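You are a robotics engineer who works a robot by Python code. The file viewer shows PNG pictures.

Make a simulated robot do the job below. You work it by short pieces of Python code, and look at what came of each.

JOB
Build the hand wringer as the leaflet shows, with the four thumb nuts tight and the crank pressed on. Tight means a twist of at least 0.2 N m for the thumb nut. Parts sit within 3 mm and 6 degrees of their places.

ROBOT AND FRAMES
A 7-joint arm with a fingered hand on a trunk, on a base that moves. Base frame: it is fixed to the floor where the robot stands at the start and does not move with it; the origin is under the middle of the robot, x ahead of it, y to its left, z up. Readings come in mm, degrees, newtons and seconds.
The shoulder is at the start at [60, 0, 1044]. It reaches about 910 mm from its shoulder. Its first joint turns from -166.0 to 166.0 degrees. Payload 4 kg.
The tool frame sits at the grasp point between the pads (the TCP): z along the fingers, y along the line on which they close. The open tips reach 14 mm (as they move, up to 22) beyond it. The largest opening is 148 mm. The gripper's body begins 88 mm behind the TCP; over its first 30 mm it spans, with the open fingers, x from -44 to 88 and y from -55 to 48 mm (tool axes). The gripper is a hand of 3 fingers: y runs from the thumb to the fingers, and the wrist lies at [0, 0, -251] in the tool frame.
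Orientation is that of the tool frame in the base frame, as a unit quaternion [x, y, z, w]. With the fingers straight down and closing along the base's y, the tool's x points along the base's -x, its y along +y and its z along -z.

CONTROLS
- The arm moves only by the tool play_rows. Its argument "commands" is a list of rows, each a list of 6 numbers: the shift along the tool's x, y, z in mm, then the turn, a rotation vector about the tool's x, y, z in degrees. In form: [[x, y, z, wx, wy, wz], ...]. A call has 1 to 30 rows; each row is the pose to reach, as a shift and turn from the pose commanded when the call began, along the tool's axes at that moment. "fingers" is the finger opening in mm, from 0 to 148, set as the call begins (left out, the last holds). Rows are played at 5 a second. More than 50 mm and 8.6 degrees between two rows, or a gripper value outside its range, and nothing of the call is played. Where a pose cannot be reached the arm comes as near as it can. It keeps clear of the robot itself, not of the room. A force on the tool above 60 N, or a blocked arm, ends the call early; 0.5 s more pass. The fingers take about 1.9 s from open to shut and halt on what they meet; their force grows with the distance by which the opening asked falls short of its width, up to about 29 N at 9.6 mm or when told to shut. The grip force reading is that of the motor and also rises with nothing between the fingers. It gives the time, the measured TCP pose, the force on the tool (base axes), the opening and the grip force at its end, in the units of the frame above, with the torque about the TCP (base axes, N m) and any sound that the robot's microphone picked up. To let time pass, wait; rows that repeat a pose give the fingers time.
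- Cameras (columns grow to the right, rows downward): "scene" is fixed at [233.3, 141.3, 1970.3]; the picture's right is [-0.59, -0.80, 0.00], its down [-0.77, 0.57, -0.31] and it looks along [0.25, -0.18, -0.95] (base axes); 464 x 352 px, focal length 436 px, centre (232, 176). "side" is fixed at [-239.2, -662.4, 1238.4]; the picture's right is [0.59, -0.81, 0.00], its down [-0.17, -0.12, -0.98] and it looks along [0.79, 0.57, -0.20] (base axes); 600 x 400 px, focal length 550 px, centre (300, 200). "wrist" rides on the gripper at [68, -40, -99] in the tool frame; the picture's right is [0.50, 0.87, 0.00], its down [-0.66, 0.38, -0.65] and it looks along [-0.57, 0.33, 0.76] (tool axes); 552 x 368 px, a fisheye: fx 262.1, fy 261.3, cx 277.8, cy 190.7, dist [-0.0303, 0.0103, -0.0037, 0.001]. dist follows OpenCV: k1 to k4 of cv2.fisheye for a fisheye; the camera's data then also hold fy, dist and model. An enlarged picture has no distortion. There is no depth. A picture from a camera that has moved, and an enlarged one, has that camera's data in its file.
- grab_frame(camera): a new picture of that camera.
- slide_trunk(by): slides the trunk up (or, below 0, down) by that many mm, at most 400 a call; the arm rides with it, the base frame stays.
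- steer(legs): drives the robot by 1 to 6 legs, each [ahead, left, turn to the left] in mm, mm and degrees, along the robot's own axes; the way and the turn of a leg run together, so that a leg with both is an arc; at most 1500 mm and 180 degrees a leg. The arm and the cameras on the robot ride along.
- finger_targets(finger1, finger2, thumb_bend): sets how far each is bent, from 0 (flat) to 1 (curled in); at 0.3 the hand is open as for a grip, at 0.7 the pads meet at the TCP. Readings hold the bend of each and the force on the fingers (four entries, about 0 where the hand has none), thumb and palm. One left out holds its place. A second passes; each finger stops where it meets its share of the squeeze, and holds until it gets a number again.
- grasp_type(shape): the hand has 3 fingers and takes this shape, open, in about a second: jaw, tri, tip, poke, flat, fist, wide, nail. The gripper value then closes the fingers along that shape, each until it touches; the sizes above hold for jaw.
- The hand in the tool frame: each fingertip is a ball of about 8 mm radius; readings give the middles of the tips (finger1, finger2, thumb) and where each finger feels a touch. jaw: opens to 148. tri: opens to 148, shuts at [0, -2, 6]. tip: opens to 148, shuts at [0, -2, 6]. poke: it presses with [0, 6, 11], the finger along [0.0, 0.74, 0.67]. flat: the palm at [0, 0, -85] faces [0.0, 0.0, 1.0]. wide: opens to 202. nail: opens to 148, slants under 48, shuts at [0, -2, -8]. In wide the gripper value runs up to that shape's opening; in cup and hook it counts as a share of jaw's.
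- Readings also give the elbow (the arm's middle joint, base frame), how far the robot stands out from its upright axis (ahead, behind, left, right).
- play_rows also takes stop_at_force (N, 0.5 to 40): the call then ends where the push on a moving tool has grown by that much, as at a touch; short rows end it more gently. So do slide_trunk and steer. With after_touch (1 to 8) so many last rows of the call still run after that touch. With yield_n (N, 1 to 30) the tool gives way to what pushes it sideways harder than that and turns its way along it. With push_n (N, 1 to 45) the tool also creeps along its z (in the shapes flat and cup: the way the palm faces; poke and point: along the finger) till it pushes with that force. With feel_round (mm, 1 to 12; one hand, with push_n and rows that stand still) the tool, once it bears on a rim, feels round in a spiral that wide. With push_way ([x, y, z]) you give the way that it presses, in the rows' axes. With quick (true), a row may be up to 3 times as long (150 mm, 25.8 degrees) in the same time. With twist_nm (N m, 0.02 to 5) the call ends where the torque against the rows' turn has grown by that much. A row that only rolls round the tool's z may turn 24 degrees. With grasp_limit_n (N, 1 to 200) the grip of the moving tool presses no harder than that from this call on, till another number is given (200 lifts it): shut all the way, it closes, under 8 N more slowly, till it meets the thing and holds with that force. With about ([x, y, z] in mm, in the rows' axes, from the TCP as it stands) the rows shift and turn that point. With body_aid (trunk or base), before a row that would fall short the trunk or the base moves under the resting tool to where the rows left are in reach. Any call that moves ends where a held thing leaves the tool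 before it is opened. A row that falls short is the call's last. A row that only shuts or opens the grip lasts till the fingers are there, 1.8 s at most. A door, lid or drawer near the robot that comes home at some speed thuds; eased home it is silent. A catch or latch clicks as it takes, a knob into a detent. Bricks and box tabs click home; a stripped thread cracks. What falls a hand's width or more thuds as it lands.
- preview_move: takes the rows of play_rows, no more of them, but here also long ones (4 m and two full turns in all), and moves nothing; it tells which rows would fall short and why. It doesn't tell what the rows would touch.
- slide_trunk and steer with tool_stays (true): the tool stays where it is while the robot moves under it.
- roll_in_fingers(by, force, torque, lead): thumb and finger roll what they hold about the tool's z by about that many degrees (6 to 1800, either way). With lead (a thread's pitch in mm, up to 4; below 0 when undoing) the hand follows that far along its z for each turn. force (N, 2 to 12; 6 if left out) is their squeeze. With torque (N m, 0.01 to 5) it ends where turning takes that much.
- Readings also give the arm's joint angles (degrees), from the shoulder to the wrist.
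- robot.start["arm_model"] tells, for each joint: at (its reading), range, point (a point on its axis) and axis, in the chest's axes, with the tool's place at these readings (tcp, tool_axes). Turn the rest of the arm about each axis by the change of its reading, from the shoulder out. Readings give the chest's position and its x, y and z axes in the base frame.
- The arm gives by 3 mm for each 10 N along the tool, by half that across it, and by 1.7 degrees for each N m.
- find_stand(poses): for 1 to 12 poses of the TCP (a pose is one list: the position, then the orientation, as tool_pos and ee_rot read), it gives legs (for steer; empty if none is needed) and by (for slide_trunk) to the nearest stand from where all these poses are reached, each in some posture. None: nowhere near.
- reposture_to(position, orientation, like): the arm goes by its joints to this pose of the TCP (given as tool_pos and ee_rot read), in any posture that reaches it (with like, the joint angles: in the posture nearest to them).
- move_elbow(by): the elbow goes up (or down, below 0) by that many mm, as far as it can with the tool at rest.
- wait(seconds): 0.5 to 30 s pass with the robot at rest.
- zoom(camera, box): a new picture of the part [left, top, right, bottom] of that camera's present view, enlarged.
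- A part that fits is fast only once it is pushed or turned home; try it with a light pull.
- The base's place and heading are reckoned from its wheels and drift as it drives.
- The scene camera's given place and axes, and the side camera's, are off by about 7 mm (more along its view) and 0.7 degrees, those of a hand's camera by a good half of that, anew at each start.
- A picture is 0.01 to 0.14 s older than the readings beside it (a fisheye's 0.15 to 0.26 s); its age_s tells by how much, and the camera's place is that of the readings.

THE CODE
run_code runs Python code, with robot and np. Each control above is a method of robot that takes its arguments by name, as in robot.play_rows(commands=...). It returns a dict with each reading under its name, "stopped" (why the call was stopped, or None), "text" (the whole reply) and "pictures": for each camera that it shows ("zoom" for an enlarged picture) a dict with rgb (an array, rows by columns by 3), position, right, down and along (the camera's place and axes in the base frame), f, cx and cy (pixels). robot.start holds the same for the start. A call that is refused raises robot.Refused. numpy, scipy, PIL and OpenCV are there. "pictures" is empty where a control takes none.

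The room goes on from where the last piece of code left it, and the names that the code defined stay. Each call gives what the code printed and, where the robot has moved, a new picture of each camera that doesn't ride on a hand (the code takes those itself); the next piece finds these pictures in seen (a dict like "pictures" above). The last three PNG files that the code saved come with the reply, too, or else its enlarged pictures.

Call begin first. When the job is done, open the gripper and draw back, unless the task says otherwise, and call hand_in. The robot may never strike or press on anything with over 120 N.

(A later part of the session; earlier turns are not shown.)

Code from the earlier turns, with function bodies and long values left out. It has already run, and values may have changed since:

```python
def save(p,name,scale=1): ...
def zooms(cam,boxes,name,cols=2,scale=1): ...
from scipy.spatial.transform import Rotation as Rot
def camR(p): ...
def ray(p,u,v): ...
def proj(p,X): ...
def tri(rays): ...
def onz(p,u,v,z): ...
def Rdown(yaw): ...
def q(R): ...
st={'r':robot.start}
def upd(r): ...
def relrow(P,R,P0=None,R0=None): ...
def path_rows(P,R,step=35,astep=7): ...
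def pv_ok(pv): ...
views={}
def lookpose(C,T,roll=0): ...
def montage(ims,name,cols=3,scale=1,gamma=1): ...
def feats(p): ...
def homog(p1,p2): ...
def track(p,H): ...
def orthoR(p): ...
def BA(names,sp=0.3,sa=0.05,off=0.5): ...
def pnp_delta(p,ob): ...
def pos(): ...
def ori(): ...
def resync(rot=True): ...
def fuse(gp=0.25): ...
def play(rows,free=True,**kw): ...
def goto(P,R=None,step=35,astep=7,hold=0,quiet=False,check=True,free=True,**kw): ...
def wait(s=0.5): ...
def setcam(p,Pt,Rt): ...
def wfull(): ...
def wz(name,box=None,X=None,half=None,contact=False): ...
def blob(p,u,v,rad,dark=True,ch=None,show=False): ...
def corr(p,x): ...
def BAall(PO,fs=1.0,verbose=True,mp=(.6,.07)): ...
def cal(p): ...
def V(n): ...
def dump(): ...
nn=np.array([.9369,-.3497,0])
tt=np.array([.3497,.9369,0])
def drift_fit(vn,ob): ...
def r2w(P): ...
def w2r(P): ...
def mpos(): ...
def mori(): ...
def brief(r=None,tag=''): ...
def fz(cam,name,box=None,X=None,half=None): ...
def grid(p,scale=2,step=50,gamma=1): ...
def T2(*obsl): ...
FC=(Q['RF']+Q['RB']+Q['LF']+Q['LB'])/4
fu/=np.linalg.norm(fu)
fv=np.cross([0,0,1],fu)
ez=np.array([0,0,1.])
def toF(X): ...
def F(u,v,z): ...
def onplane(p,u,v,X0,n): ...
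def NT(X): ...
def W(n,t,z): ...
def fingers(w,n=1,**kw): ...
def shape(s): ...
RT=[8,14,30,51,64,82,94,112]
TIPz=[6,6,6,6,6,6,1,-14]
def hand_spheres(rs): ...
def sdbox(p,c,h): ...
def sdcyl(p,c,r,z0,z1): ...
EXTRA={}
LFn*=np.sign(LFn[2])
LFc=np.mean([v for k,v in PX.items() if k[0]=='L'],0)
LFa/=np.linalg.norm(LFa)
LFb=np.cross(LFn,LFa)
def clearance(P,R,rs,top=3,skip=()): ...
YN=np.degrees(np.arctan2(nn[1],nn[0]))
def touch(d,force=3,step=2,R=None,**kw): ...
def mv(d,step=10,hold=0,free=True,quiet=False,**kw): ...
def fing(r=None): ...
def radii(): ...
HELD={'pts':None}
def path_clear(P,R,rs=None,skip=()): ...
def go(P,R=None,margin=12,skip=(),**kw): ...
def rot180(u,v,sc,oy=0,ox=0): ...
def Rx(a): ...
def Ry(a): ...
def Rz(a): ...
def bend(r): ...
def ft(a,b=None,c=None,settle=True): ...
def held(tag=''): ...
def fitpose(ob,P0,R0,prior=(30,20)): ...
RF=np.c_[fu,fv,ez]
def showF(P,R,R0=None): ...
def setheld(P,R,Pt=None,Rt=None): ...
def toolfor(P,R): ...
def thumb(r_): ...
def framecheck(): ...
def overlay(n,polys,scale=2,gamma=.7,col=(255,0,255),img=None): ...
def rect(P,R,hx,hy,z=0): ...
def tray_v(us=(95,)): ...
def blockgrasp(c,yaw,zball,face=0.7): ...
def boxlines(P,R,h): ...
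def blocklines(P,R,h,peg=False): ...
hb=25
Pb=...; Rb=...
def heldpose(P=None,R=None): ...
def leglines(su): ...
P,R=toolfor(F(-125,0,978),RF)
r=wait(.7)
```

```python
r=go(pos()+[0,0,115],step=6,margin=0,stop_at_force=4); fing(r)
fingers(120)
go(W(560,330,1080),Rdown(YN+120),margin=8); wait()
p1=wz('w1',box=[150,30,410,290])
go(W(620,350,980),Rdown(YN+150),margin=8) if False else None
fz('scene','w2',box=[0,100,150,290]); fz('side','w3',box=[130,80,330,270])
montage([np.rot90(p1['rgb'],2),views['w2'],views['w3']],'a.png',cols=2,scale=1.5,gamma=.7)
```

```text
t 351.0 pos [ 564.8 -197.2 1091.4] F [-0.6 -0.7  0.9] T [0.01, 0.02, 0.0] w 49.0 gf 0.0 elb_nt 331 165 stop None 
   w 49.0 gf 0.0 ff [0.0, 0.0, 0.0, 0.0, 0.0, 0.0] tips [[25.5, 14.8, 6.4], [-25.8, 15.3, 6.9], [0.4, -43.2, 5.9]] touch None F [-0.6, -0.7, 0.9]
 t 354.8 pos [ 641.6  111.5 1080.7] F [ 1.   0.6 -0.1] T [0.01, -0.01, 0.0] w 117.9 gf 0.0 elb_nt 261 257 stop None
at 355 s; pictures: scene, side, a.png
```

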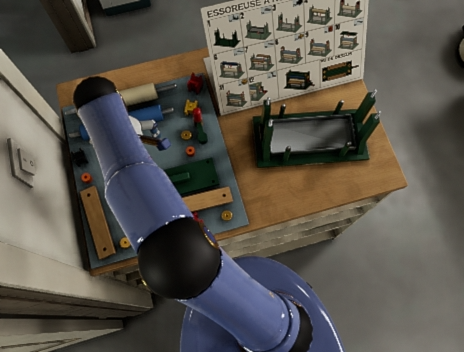

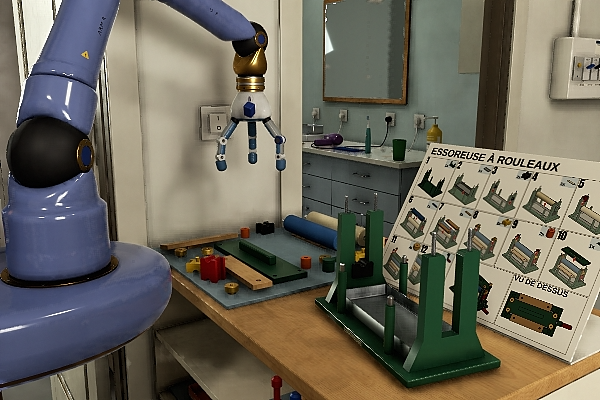

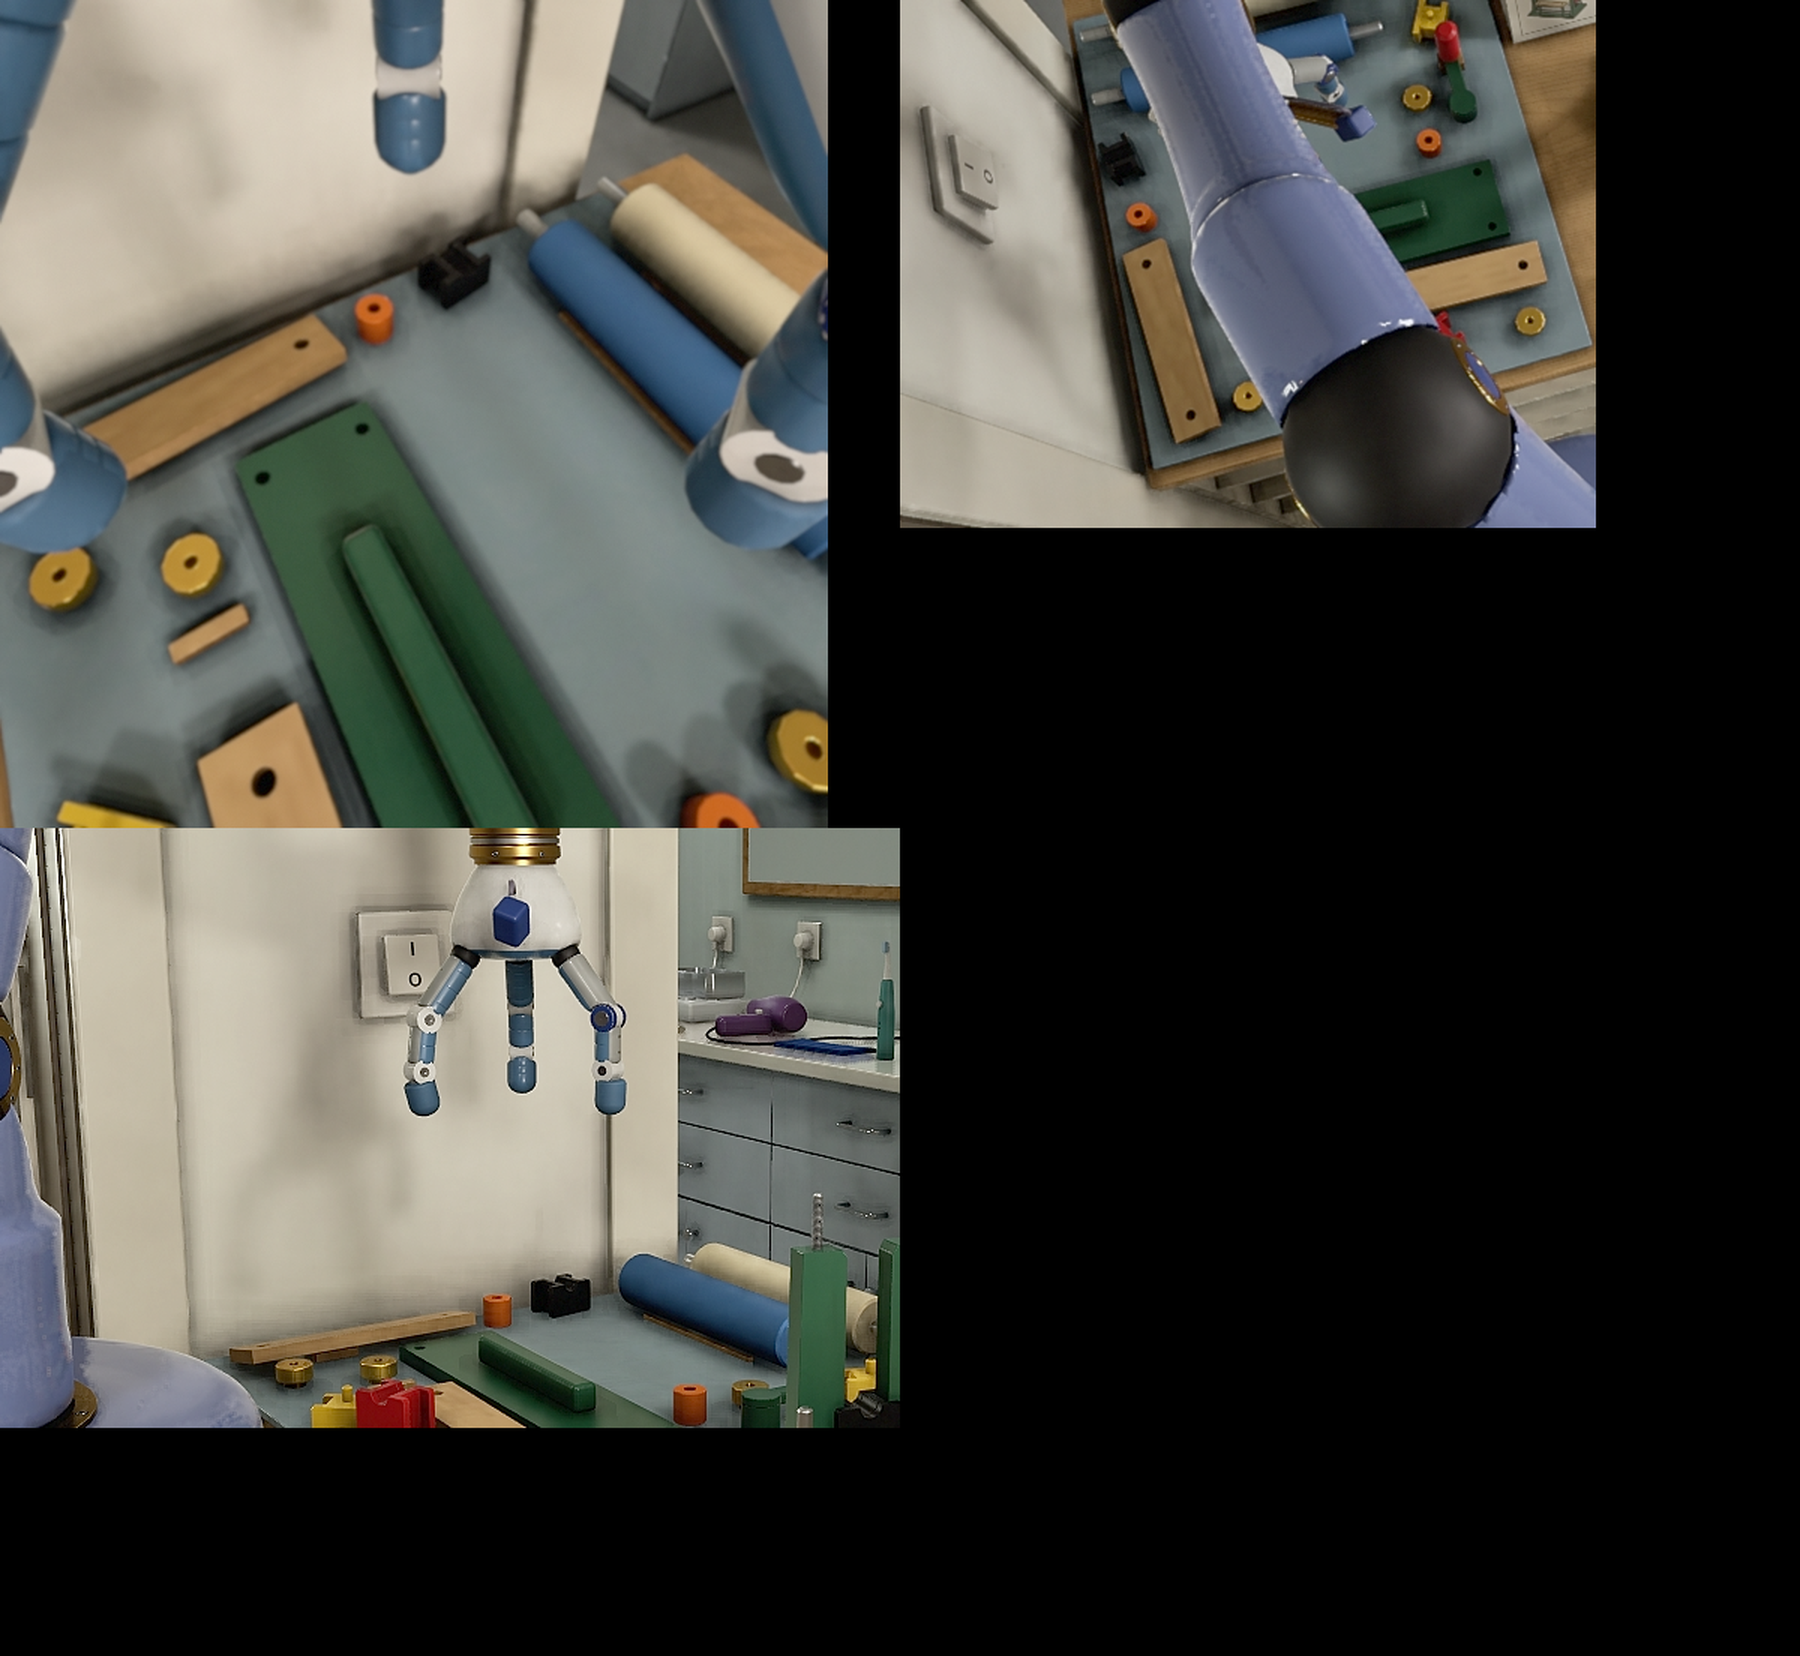

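```python
for k,o in {'plate near top':(('w2',34,210,1.5),('w3',357,912-828,1.5)),'plate near bot':(('w2',92,242,1.5),('w3',360,1017-828,1.5)),'rocker near top':(('w2',55,192,1.5),('w3',388,936-828,1.5)),'rocker far top':(('w2',48,136,1.5),('w3',436,934-828,1.5))}.items():
    X,e=T2(*o); print(k,NT(X),e)
def vline(*ol):
    A=[];b=[]
    for n,u,v,sc in ol:
        o,d=ray(V(n),u/sc,v/sc); m=np.array([-d[1],d[0]]);m/=np.linalg.norm(m); A.append(m);b.append(m@o[:2])
    return NT(np.r_[np.linalg.lstsq(np.array(A),np.array(b),rcond=None)[0],0])
print('far casing near edge',vline(('w3',611,350,1.5),('w1',*rot180(512,120,1.5))),vline(('w3',611,350,1.5),('w2',130,50,1.5)))
print('far casing far edge',vline(('w3',678,350,1.5),('w1',*rot180(598,100,1.5))))
print('near casing edge',vline(('w3',180,350,1.5),('w2',100,425,1.5)))
fz('side','d1',X=W(672,491,885),half=33)
go(W(640,400,985),Rdown(YN+120),margin=8); wait(); wz('k0',X=W(672,490,885),half=45)
go(W(660,400,985),Rdown(YN+165),margin=8); wait(); wz('k1',X=W(672,490,885),half=45)
montage([views['k0'],views['k1'],views['d1']],'a.png',cols=3,gamma=.45,scale=1)
```

```text
plate near top [ 537.3  536.8 1189.6] [0.8, 0.8]
plate near bot [ 536.2  532.4 1111.3] [0.6, 0.6]
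rocker near top [ 556.7  528.7 1171. ] [2.3, 2.3]
rocker far top [ 598.   528.2 1171.7] [1.0, 1.0]
far casing near edge [778.6 567.    0. ] [748.8 517.7   0. ]
far casing far edge [828.6 536.6   0. ]
near casing edge [387.6 523.7   0. ]
 t 356.8 pos [738.1 149.5 985. ] F [-0.2 -0.6 -0.9] T [-0.01, 0.01, -0.01] w 117.9 gf 0.1 elb_nt 346 315 stop None 
 t 359.0 pos [756.2 144.8 984.7] F [0.2 0.  0.2] T [0.02, 0.01, 0.03] w 117.9 gf 0.1 elb_nt 370 296 stop None
at 360 s; pictures: scene, side, a.png
```

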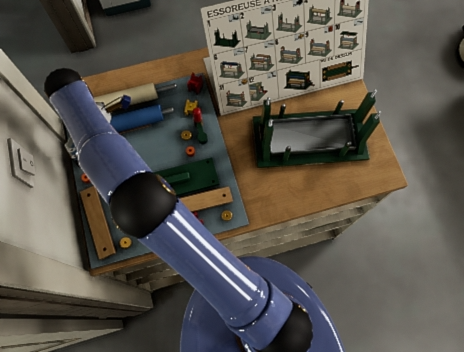

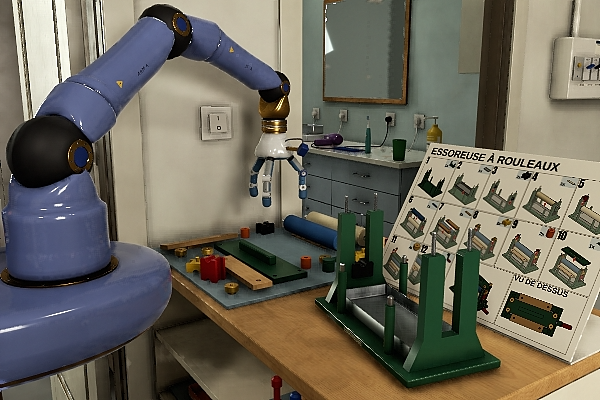

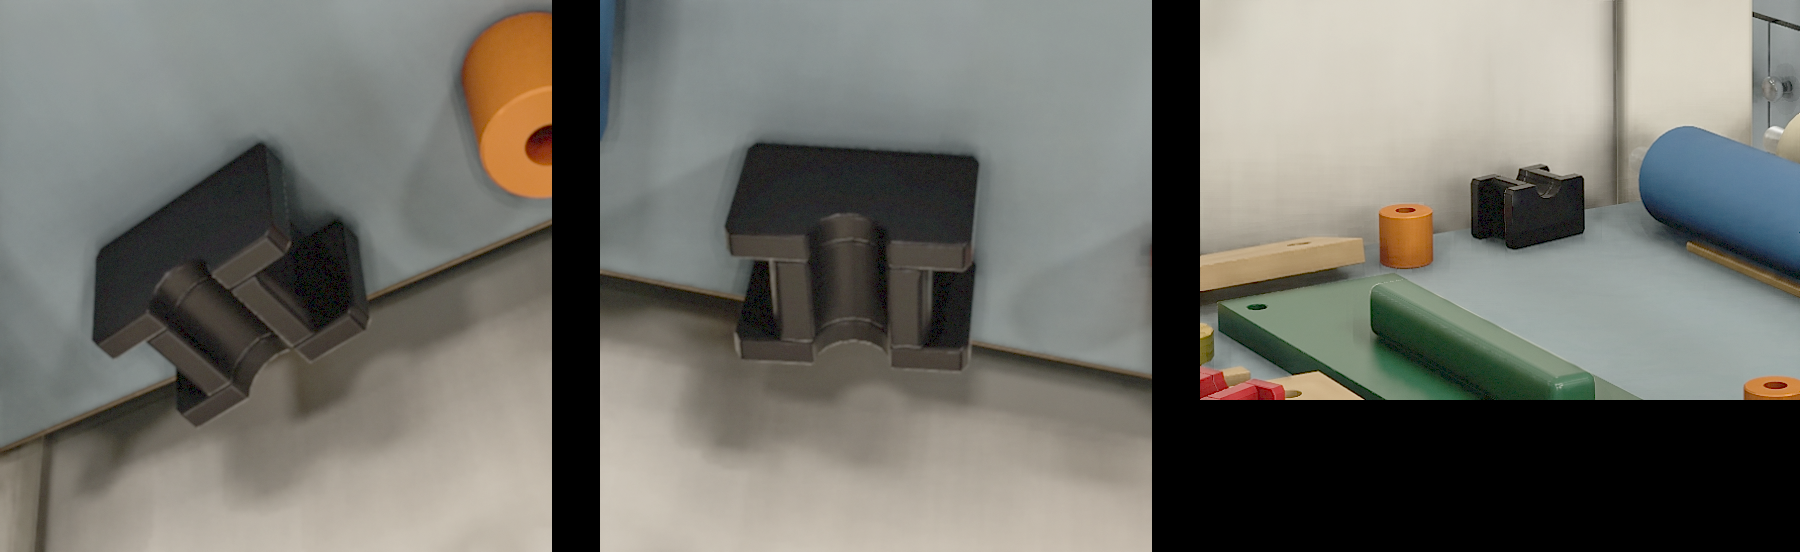

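```python
RN=np.c_[-tt,nn,ez]
Pb,Rb=fitpose([((13.8,18.6,0),'k1',130,235,1),((9,18.6,0),'k1',131,256,1),((13.8,6.8,0),'k1',206,235,1),((13.8,-6.8,0),'k1',288,241,1),((13.8,-18.6,0),'k1',364,245,1),((-13.8,18.6,0),'k1',142,359,1),((-13.8,6.8,0),'k1',212,362,1),((-13.8,-6.8,0),'k1',292,366,1),((-13.8,-18.6,0),'k1',362,370,1),
((13.8,18.6,0),'k0',97,344,1),((13.8,6.8,0),'k0',150,310,1),((13.8,-6.8,0),'k0',211,274,1),((13.8,-18.6,0),'k0',266,238,1),((-13.8,18.6,0),'k0',196,426,1),((-13.8,6.8,0),'k0',247,396,1),((-13.8,-6.8,0),'k0',307,363,1),((-13.8,-18.6,0),'k0',361,329,1),
((13.8,-18.6,-25),'d1',312,248,1),((13.8,18.6,0),'d1',382,174,1)],W(672,490,893),RN)
def showN(P,R): print('  n,t,z',NT(P),'turn',(RN.T@np.degrees(Rot.from_matrix(R@RN.T).as_rotvec())).round(1))
showN(Pb,Rb)
import inspect
def clearance(P,R,rs,top=3,skip=()):
    H=hand_spheres(rs); X=np.array(P)+H[:,:3]@R.T; f=np.c_[(X-FC)@fu,(X-FC)@fv,X[:,2]]; g=np.c_[X@nn,X@tt,X[:,2]]; D_={}
    for su in(-1,1):
        for sv in(-1,1):
            D_['leg%+d%+d'%(su,sv)]=sdbox(f,[125*su,27*sv,951.5],[8,13,76.8]); D_['stud%+d%+d'%(su,sv)]=sdcyl(f,[125*su,28*sv],3,1028,1058.5)
            D_['post%+d%+d'%(su,sv)]=np.minimum(sdcyl(f,[75*su,57.8*sv],7,875,945),sdcyl(f,[75*su,57.8*sv],4,945,958))
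        D_['foot%+d'%su]=sdbox(f,[125*su,0,895],[8,52,20])
    D_['plate']=sdbox(f,[0,0,870],[150,75,5]); D_['mat']=X[:,2]-868; D_['wall']=536-g[:,1]
    D_['casing']=np.minimum(sdbox(g,[355,560,1000],[36,37,1000]),sdbox(g,[785,560,1000],[45,38,1000])); D_['switch']=sdbox(g,[577,545,1150],[44,20,44])
    l=np.c_[(X-LFc)@LFa,(X-LFc)@LFb,(X-LFc)@LFn]; D_['leaflet']=sdbox(l,[0,0,-3],[235,175,3])
    for k,fn in EXTRA.items(): D_[k]=fn(f,g)
    out=sorted([(round(float((d-H[:,3]).min()),1),k,int(H[np.argmin(d-H[:,3]),4])) for k,d in D_.items() if k not in skip])
    return out[:top]
def sdroller(g,n0,t0,t1,z,r): 
    return sdcyl(np.c_[g[:,0],g[:,2],g[:,1]],[n0,z],r,t0,t1)
EXTRA['blue']=lambda f,g: np.minimum(sdroller(g,745.8,252,468,889,24),sdroller(g,745.8,219,503,889,6))
EXTRA['cream']=lambda f,g: np.minimum(sdroller(g,816,252,468,889,24),sdroller(g,816,194,503,889,6))
EXTRA['or2']=lambda f,g: sdcyl(g,[620.7,481.3],11,868,889.5); EXTRA['or1']=lambda f,g: sdcyl(g,[618.5,204.2],11,868,889.5)
EXTRA['board2']=lambda f,g: sdbox(g,[495,480,878],[96,22,7]); EXTRA['board1']=lambda f,g: sdbox(g,[478.3,226.3,878],[22,96,7])
nb=NT(Pb)
for rt,tilt in ((82,0),(82,10),(70,12),(64,15),(93,0)):
    R=Rdown(YN-90)@Rx(tilt)   # y towards the room, thumb at the wall
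    ball=np.array([0,-rt,np.interp(rt,RT,TIPz)]); Xb_=W(nb[0],nb[1]+14+12,880); P=Xb_-R@ball
    print(rt,tilt,NT(R[:,2]),NT(P),clearance(P,R,[30,30,rt],4), pv_ok(robot.preview_move(commands=[relrow(P,R)])))
print(st['r']['joint angles'])
```

```text
fit residuals [0.5 0.1 0.5 0.3 0.5 0.1 0.4 0.6 0.8 0.6 0.4 0.8 0.7 0.4 0.4 0.7 0.8 1.4 0.1]
  n,t,z [682.9 488.9 893.7] turn [-0.1 -0.2  9.9]
82 0 [ 0.  0. -1.] [683.  432.9 886. ] [(-7.4, 'blue', 1), (4.0, 'mat', 2), (13.1, 'wall', 22), (26.1, 'casing', 50)] False
82 10 [-0.   0.2 -1. ] [683.  433.1 871.7] [(-13.8, 'blue', 1), (-12.8, 'mat', 2), (13.1, 'wall', 22), (41.8, 'bar', 11)] False
70 12 [-0.   0.2 -1. ] [683.  445.2 871.3] [(-14.2, 'blue', 1), (-13.7, 'mat', 2), (13.1, 'wall', 22), (37.0, 'casing', 50)] False
64 15 [-0.   0.3 -1. ] [683.  451.6 869.2] [(-16.4, 'mat', 2), (-15.6, 'blue', 1), (11.2, 'wall', 21), (36.6, 'casing', 50)] False
93 0 [ 0.  0. -1.] [683.  421.9 881.4] [(-8.9, 'blue', 1), (-0.6, 'mat', 2), (13.1, 'wall', 22), (37.1, 'casing', 50)] False
[-37.0, 49.8, -18.6, 66.3, 15.5, 66.5, -146.9]
at 360 s; pictures: scene, side
```

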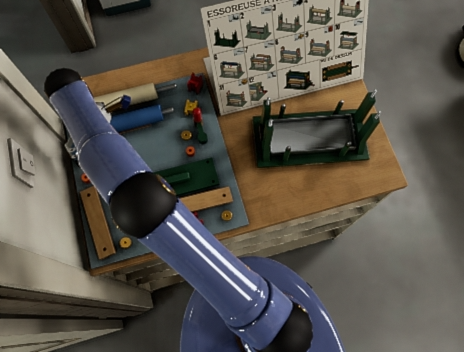

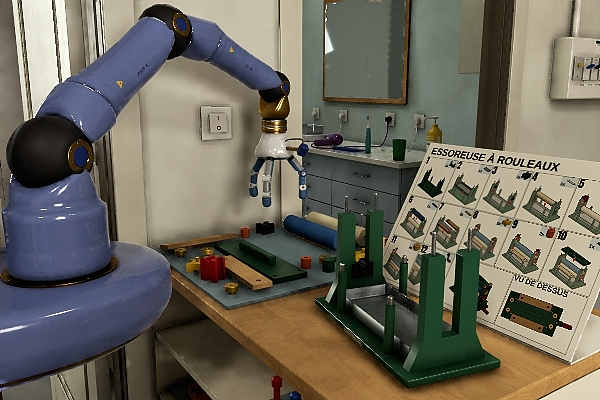

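```python
r=ft(bend(14),bend(76),bend(14)); fing(r)
dirp=-0.15*nn-0.989*tt
Rh=Rdown(YN+150-15); ball=np.array(st['r']['fingertips'][1])
Xs=np.r_[(Pb-dirp*27.5)[:2],879.5]; Ph=Xs-Rh@ball; print(NT(Xs),NT(Ph),clearance(Ph,Rh,radii(),5),clearance(Ph+dirp*55,Rh,radii(),5))
go(Ph+[0,0,45],Rh,margin=8,step=15); wait(); wz('t1',X=Xs,half=60); fz('side','t2',X=Xs,half=33)
montage([np.rot90(overlay('t1',[[Xs]],scale=1,gamma=.6),2),overlay('t2',[[Xs]],scale=1,gamma=.6)],'a.png',cols=2,scale=1.4)
```

```text
w 9.4 gf 0.0 ff [0.0, 0.0, 0.0, 0.0, 0.1, 0.0] tips [[12.7, 6.9, 6.9], [-66.5, 37.9, 5.9], [-0.1, -14.3, 6.6]] touch None F [0.18, -0.26, 0.01]
[687.  516.1 879.5] [666.8 442.3 885.4] [(3.4, 'mat', 2), (11.7, 'wall', 11), (22.1, 'blue', 21), (30.3, 'or2', 2), (39.6, 'bar', 1)] [(3.4, 'mat', 2), (29.8, 'blue', 21), (32.3, 'bar', 1), (41.3, 'or2', 12), (66.1, 'wall', 11)]
 t 364.4 pos [779.1 181.8 929.2] F [-0.6 -0.3 -0.6] T [-0.02, -0.02, -0.03] w 8.9 gf 0.2 elb_nt 379 331 stop None
at 365 s; pictures: scene, side, a.png
```

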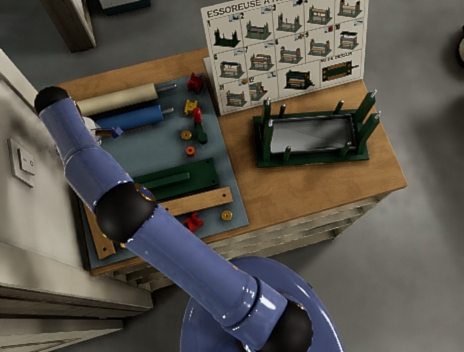

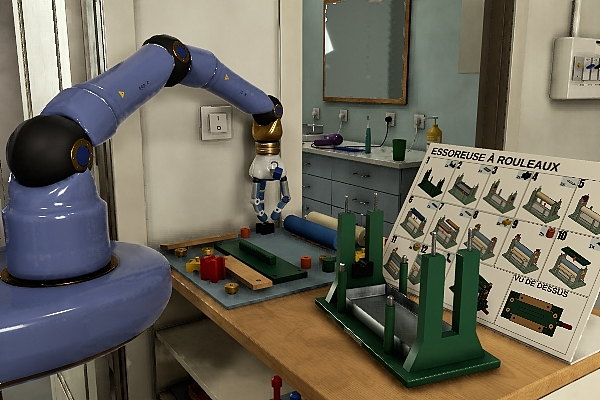

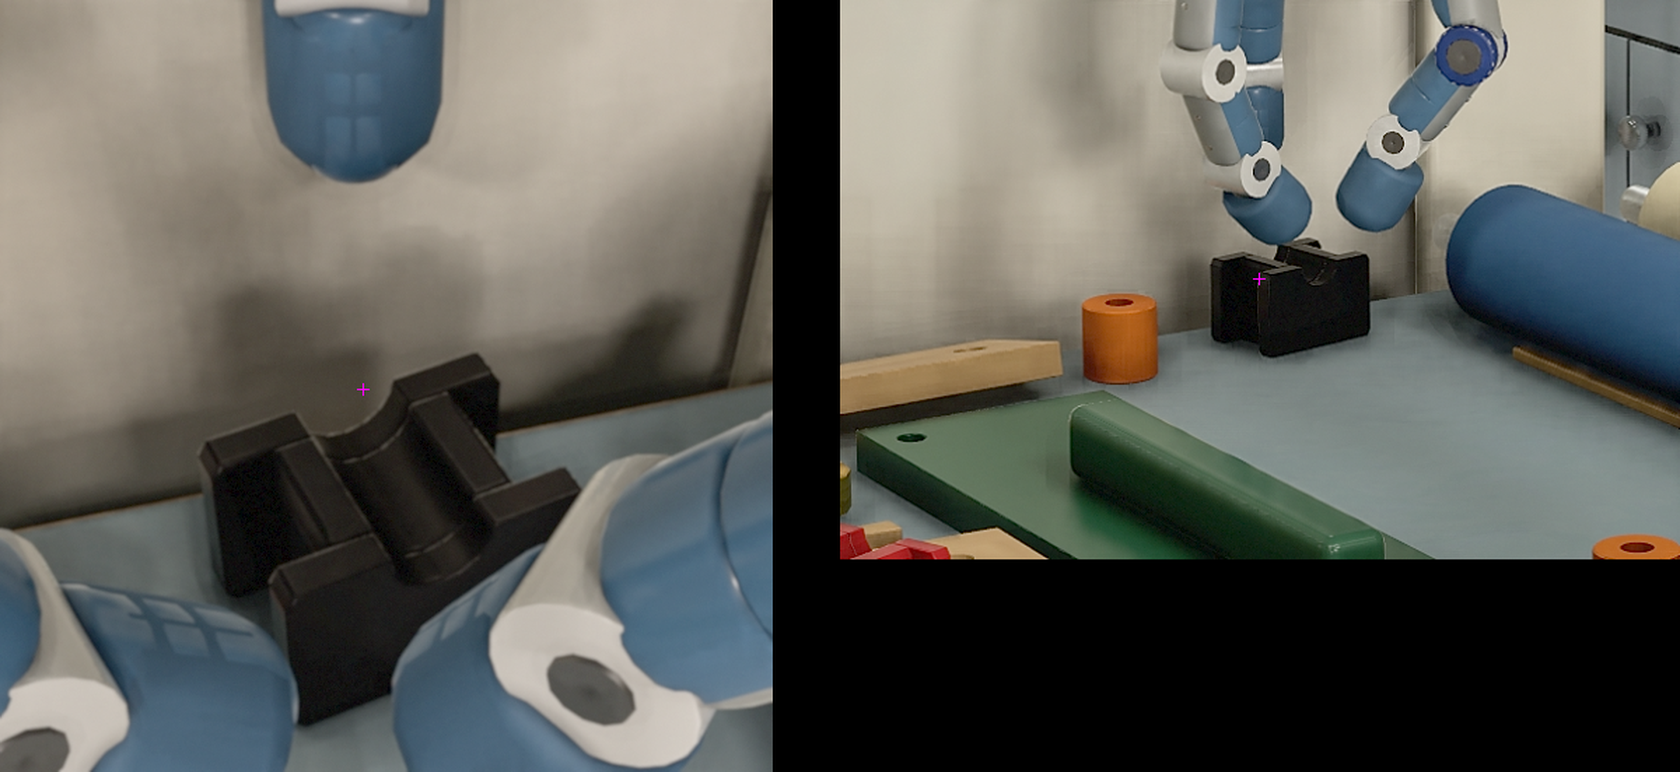

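```python
r=go(Ph+[0,0,.5],Rh,margin=2,step=3,stop_at_force=2.5); fing(r)
ims=[]
if not r['stopped']:
    r=mv(dirp*28,step=2.5,stop_at_force=3); fing(r); wait()
    ims.append(np.rot90(wz('t1',X=Xs+dirp*45,half=60)['rgb'],2)); ims.append(fz('side','t2',X=Xs,half=33))
    montage(ims,'a.png',cols=2,scale=1.4,gamma=.6)
```

```text
t 368.5 pos [778.5 181.6 885.7] F [0.2 0.4 0.3] T [0.0, -0.01, 0.01] w 8.9 gf 0.0 elb_nt 387 337 stop None 
   w 8.9 gf 0.0 ff [0.0, 0.0, 0.1, 0.0, 0.0, 0.0] tips [[12.0, 6.3, 6.2], [-66.5, 37.9, 5.9], [-0.1, -14.3, 6.6]] touch None F [0.2, 0.4, 0.3]
 t 371.4 pos [766.2 156.7 887.3] F [0.  0.8 0.1] T [-0.01, -0.03, -0.01] w 8.9 gf 0.0 elb_nt 386 325 stop None 
   w 8.9 gf 0.0 ff [0.0, 0.1, 0.0, 0.0, 0.0, 0.0] tips [[12.0, 6.3, 6.2], [-66.5, 37.9, 5.9], [-0.1, -14.3, 6.6]] touch None F [0.0, 0.8, 0.1]
at 372 s; pictures: scene, side, a.png
```

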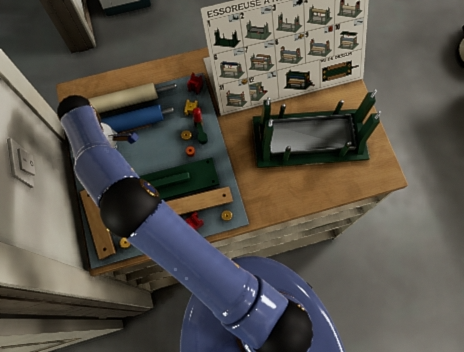

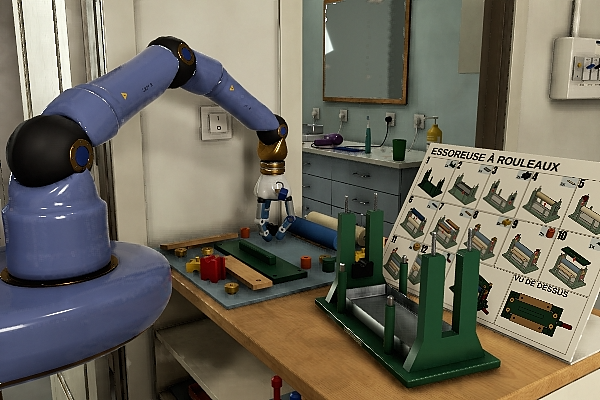

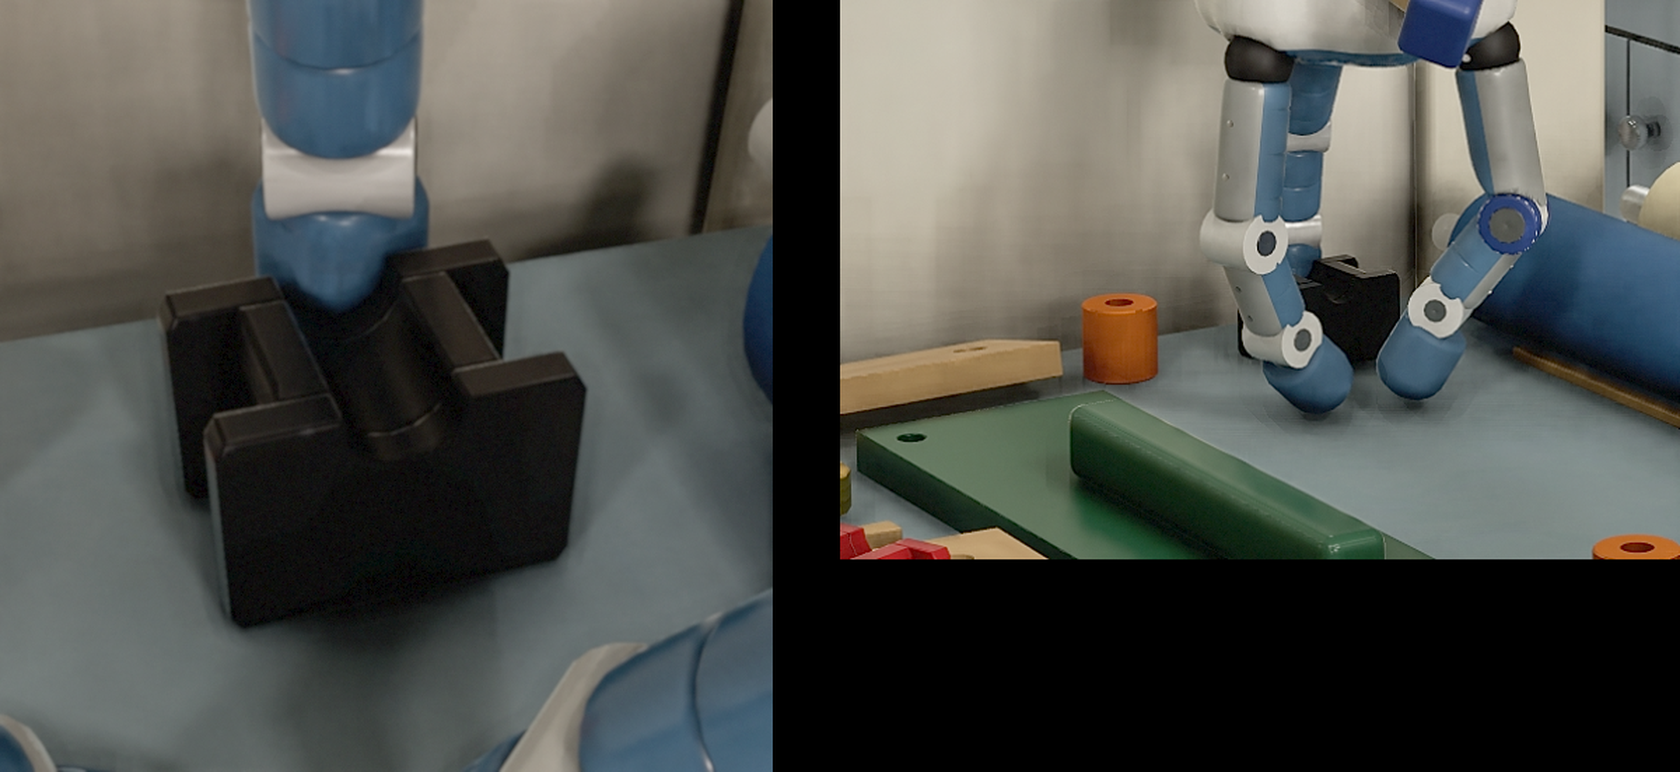

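```python
dirp=-0.22*nn-0.975*tt
r=mv(dirp*35,step=2.5,stop_at_force=3); fing(r)
mv(-dirp*4,step=2,quiet=True); go(pos()+[0,0,70],step=10,margin=2)
fingers(120)
Xk=W(671,432,888)
go(W(640,400,985),Rdown(YN+130),margin=8); wait(); wz('k0',X=Xk,half=45)
go(W(660,420,975),Rdown(YN+85),margin=8); wait(); wz('k1',X=Xk,half=45); fz('side','d1',X=Xk,half=33)
montage([views['k0'],views['k1'],views['d1']],'a.png',cols=3,gamma=.45,scale=1)
```

```text
t 375.2 pos [747.3 127.7 885.8] F [ 0.  -1.2  0.1] T [-0.05, 0.0, 0.0] w 8.9 gf 0.0 elb_nt 383 314 stop None 
   w 8.9 gf 0.0 ff [0.0, 0.1, 0.0, 0.0, 0.0, 0.1] tips [[12.0, 6.3, 6.2], [-66.5, 37.9, 5.9], [-0.1, -14.3, 6.6]] touch None F [0.0, -1.2, 0.1]
 t 377.8 pos [749.8 131.2 955.4] F [0.4 0.4 0.6] T [-0.02, 0.02, 0.0] w 8.9 gf 0.0 elb_nt 368 304 stop None 
 t 379.6 pos [740.3 149.6 986.2] F [-0.1  0.2 -0.6] T [0.01, -0.03, -0.02] w 119.5 gf 0.1 elb_nt 346 315 stop None 
 t 381.9 pos [766.2 162.9 976.5] F [0.2 0.4 0.4] T [0.02, 0.02, -0.03] w 119.5 gf 0.0 elb_nt 357 333 stop None
at 382 s; pictures: scene, side, a.png
```

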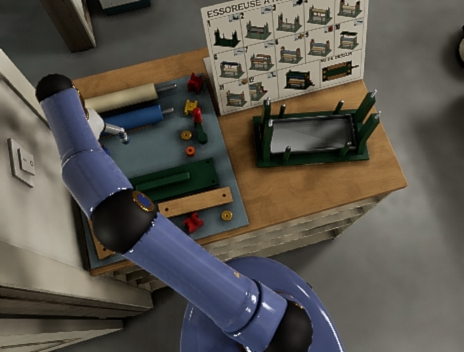

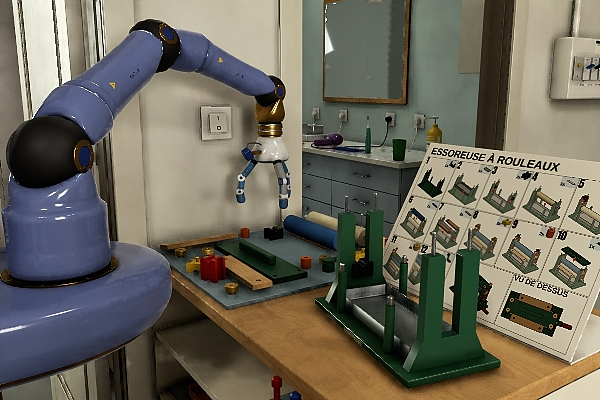

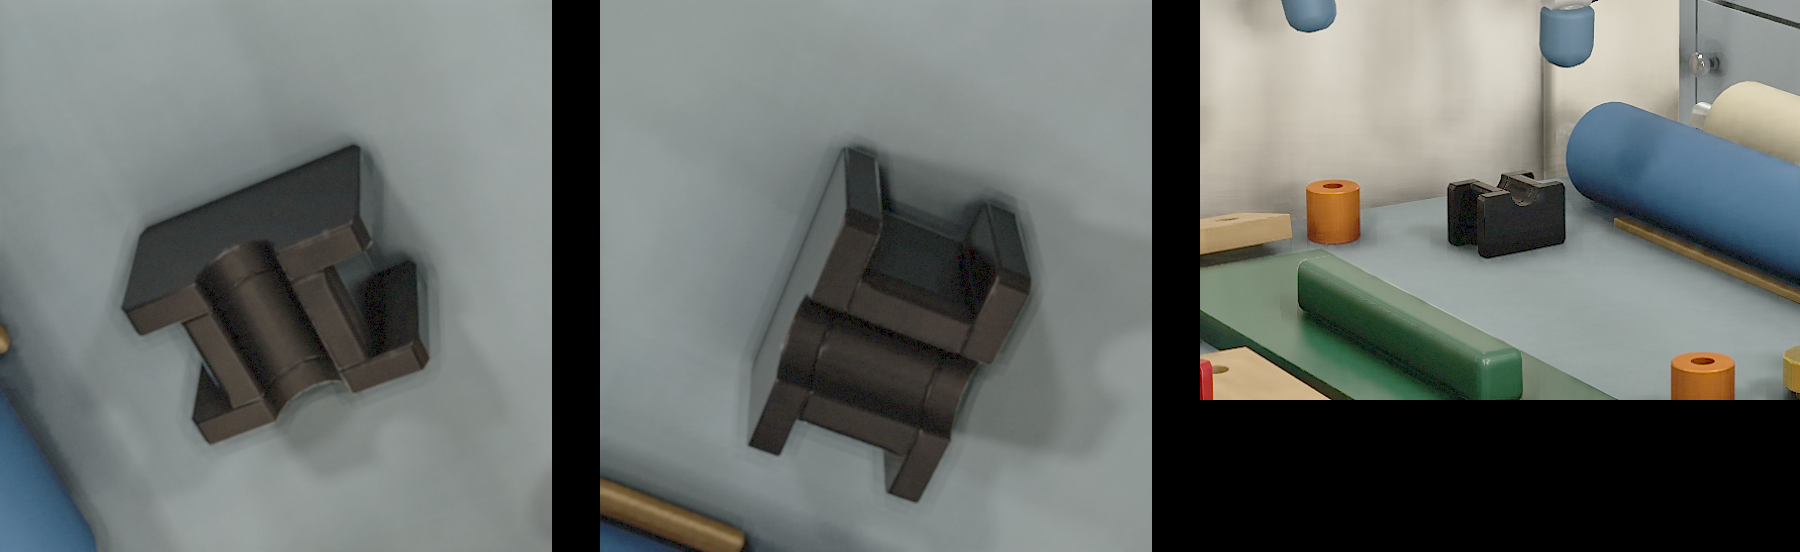

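```python
Pb,Rb=fitpose([((13.8,18.6,0),'k1',149,445,1),((9,18.6,0),'k1',178,454,1),((-9,18.6,0),'k1',289,492,1),((-13.8,18.6,0),'k1',317,502,1),((13.8,6.8,0),'k1',178,379,1),((-13.8,6.8,0),'k1',350,439,1),((-13.8,-6.8,0),'k1',391,363,1),((13.8,-6.8,0),'k1',209,297,1),
((13.8,18.6,0),'k0',128,312,1),((9,18.6,0),'k0',141,334,1),((13.8,6.8,0),'k0',197,284,1),((13.8,-6.8,0),'k0',276,254,1),((13.8,-18.6,0),'k0',349,225,1),((-13.8,18.6,0),'k0',212,442,1),((-13.8,6.8,0),'k0',276,419,1),((-13.8,-6.8,0),'k0',354,392,1),((-13.8,-18.6,0),'k0',423,368,1),
((13.8,-18.6,-25),'d1',285,256,1),((13.8,18.6,0),'d1',362,182,1)],Xk,RN); showN(Pb,Rb)
def yawof(v): return np.degrees(np.arctan2(v[1],v[0]))
Pg,Rg=blockgrasp(Pb,yawof(-Rb[:,0]),885.5,face=2.5); print(clearance(Pg,Rg,[27,27,38],5))
r=ft(bend(28),bend(28),bend(38)); fing(r)
go(Pg+[0,0,25],Rg,step=15,margin=5); wait()
p=wz('t1',box=[178,70,378,270]); montage([overlay('t1',blocklines(Pb,Rb,25),gamma=.5,scale=1.2)],'a.png',cols=1)
r=go(Pg,Rg,step=3,margin=1,stop_at_force=2.5); fing(r)
if not r['stopped']:
    r=ft(bend(12),bend(12),bend(26)); fing(r)
```

```text
fit residuals [1.  0.9 0.8 0.9 1.  0.7 0.7 1.  0.8 0.5 0.7 0.3 0.1 1.  0.8 0.8 0.7 1.4 1. ]
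  n,t,z [675.3 432.4 894.7] turn [-0.2  0.6  2.9]
[(5.2, 'blue', 11), (9.5, 'mat', 2), (9.9, 'or2', 1), (40.5, 'board2', 1), (42.2, 'casing', 10)]
   w 44.5 gf 0.1 ff [0.1, 0.1, 0.1, 0.0, 0.0, 0.1] tips [[25.0, 15.3, 6.3], [-24.0, 13.5, 6.3], [0.3, -40.0, 5.9]] touch None F [0.31, -0.03, 0.02]
 t 386.7 pos [786.3 179.7 915.4] F [ 0.6 -0.2  0.2] T [0.04, 0.02, 0.0] w 44.5 gf 0.0 elb_nt 382 343 stop None 
 t 389.3 pos [788.4 179.7 891.5] F [-0.6  0.5 -0.5] T [0.0, -0.03, -0.03] w 44.5 gf 0.0 elb_nt 383 346 stop None 
   w 44.5 gf 0.0 ff [0.0, 0.1, 0.0, 0.0, 0.0, 0.0] tips [[25.0, 15.3, 6.3], [-24.0, 13.5, 6.3], [0.3, -40.0, 5.9]] touch None F [-0.6, 0.5, -0.5]
   w 29.5 gf 6.7 ff [3.0, 3.3, 0.0, 0.0, 7.0, 0.0] tips [[20.9, 14.3, 9.7], [-19.5, 13.8, 9.0], [-0.5, -24.3, 6.3]] touch [[19.8, 8.2, 8.6], [-18.9, 8.2, 8.8], [0.3, -19.9, 6.2]] F [-0.15, -0.4, 2.16]
at 391 s; pictures: scene, side, a.png
```

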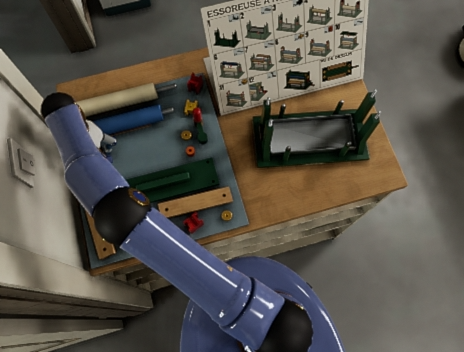

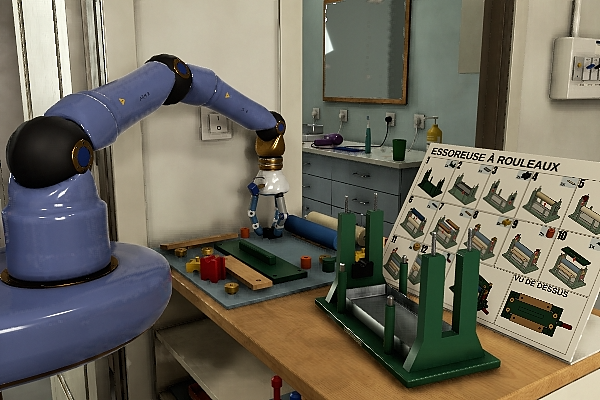

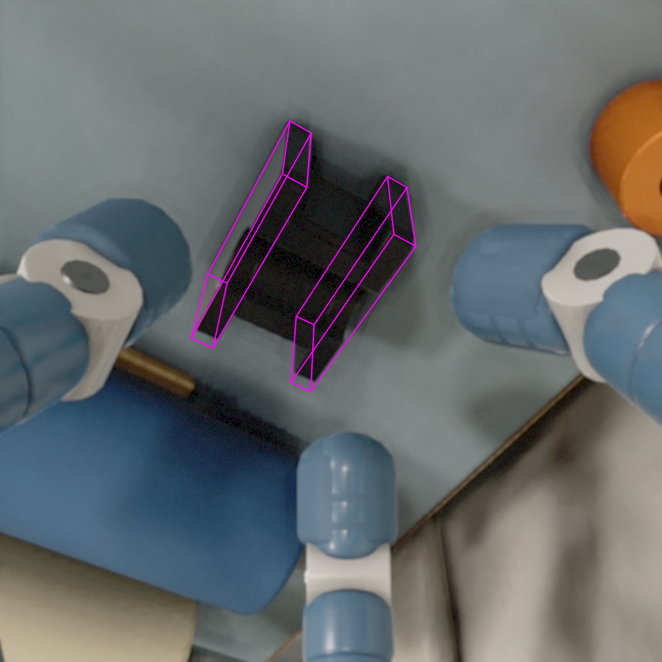

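```python
r=ft(bend(30),bend(30),bend(38)); fing(r)
p=wz('t1',box=[203,110,353,260]); fz('side','d1',X=Xk,half=33)
montage([overlay('t1',blocklines(Pb,Rb,25),gamma=.5,scale=1.5),overlay('d1',blocklines(Pb,Rb,25),gamma=.5,scale=1.5)],'a.png',cols=2)
```

```text
w 45.1 gf 0.1 ff [0.0, 0.0, 0.1, 0.1, 0.0, 0.0] tips [[26.1, 15.2, 6.2], [-25.5, 15.5, 5.3], [-0.3, -38.8, 6.1]] touch None F [0.17, 0.08, -0.04]
at 393 s; pictures: scene, side, a.png
```

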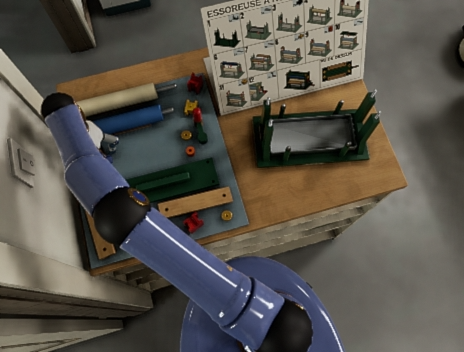

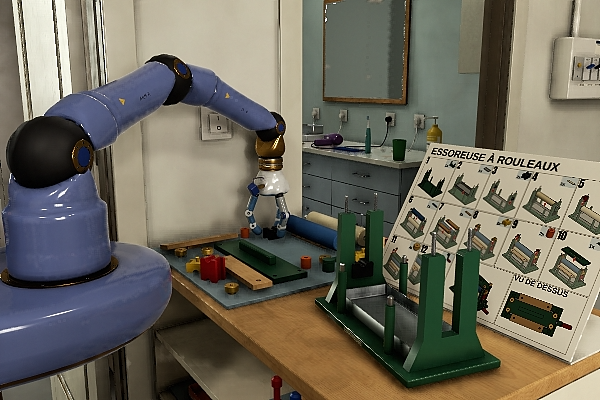

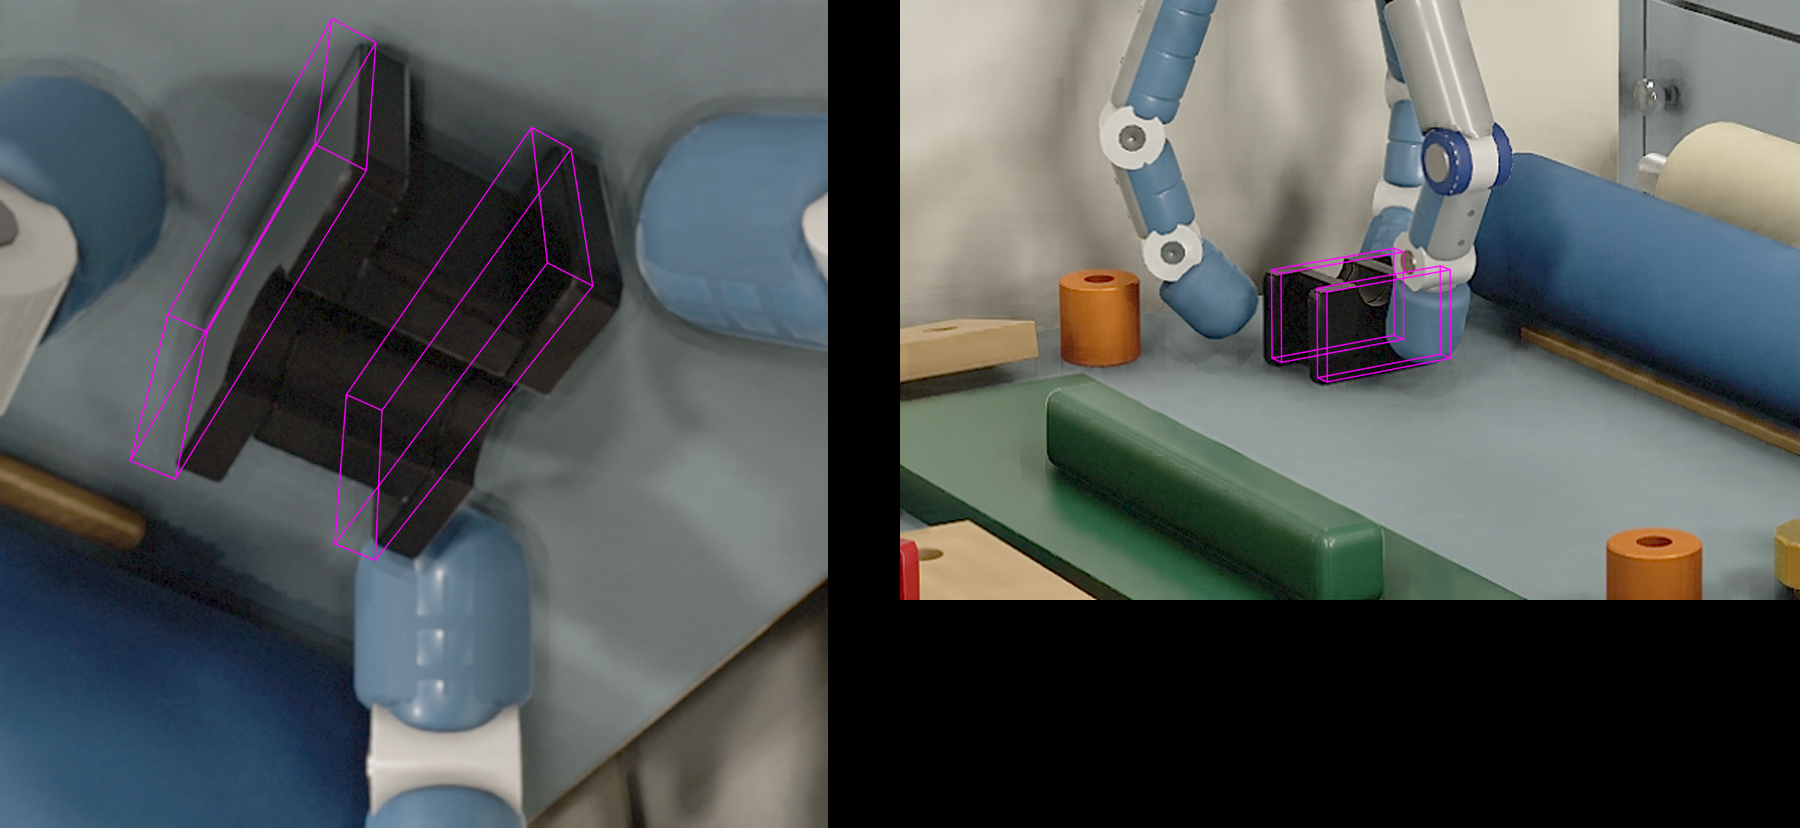

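```python
Pb,Rb=fitpose([((13.8,18.6,0),'t1',181,468,1.5),((9,18.6,0),'t1',219,482,1.5),((-9,18.6,0),'t1',380,543,1.5),((-13.8,18.6,0),'t1',416,558,1.5),((-13.8,6.8,0),'t1',473,485,1.5),((-13.8,-6.8,0),'t1',548,394,1.5),((13.8,-6.8,0),'t1',280,268,1.5)],Pb,Rb,prior=(30,30,1,.3,.3,20)); showN(Pb,Rb); print(ori().T@(Pb-pos()))
r=ft(bend(28),bend(28),bend(41))
Pg,Rg=blockgrasp(Pb,yawof(-Rb[:,0]),886,face=0); go(Pg,Rg,step=2,margin=0,stop_at_force=2.5)
r=ft(bend(11),bend(11),bend(29)); fing(r)
```

```text
fit residuals [0.7 0.1 0.1 0.4 0.3 0.2 0.6]
  n,t,z [674.5 435.8 894.5] turn [-0.1  0.6  4.5]
[ 0.9 -8.1 -3. ]
 t 395.8 pos [787.9 186.  892.5] F [-0.6 -0.1  0.6] T [0.01, -0.02, 0.0] w 45.4 gf 0.0 elb_nt 385 348 stop None 
   w 28.9 gf 4.3 ff [1.3, 2.8, 0.0, 0.1, 4.1, 0.1] tips [[15.6, 11.1, 8.7], [-15.9, 9.8, 8.0], [-0.4, -30.3, 5.9]] touch [[16.0, 3.9, 8.0], [-14.6, 4.0, 7.5], [-0.9, -23.8, 6.3]] F [-0.11, 0.4, 0.13]
at 397 s; pictures: scene, side
```

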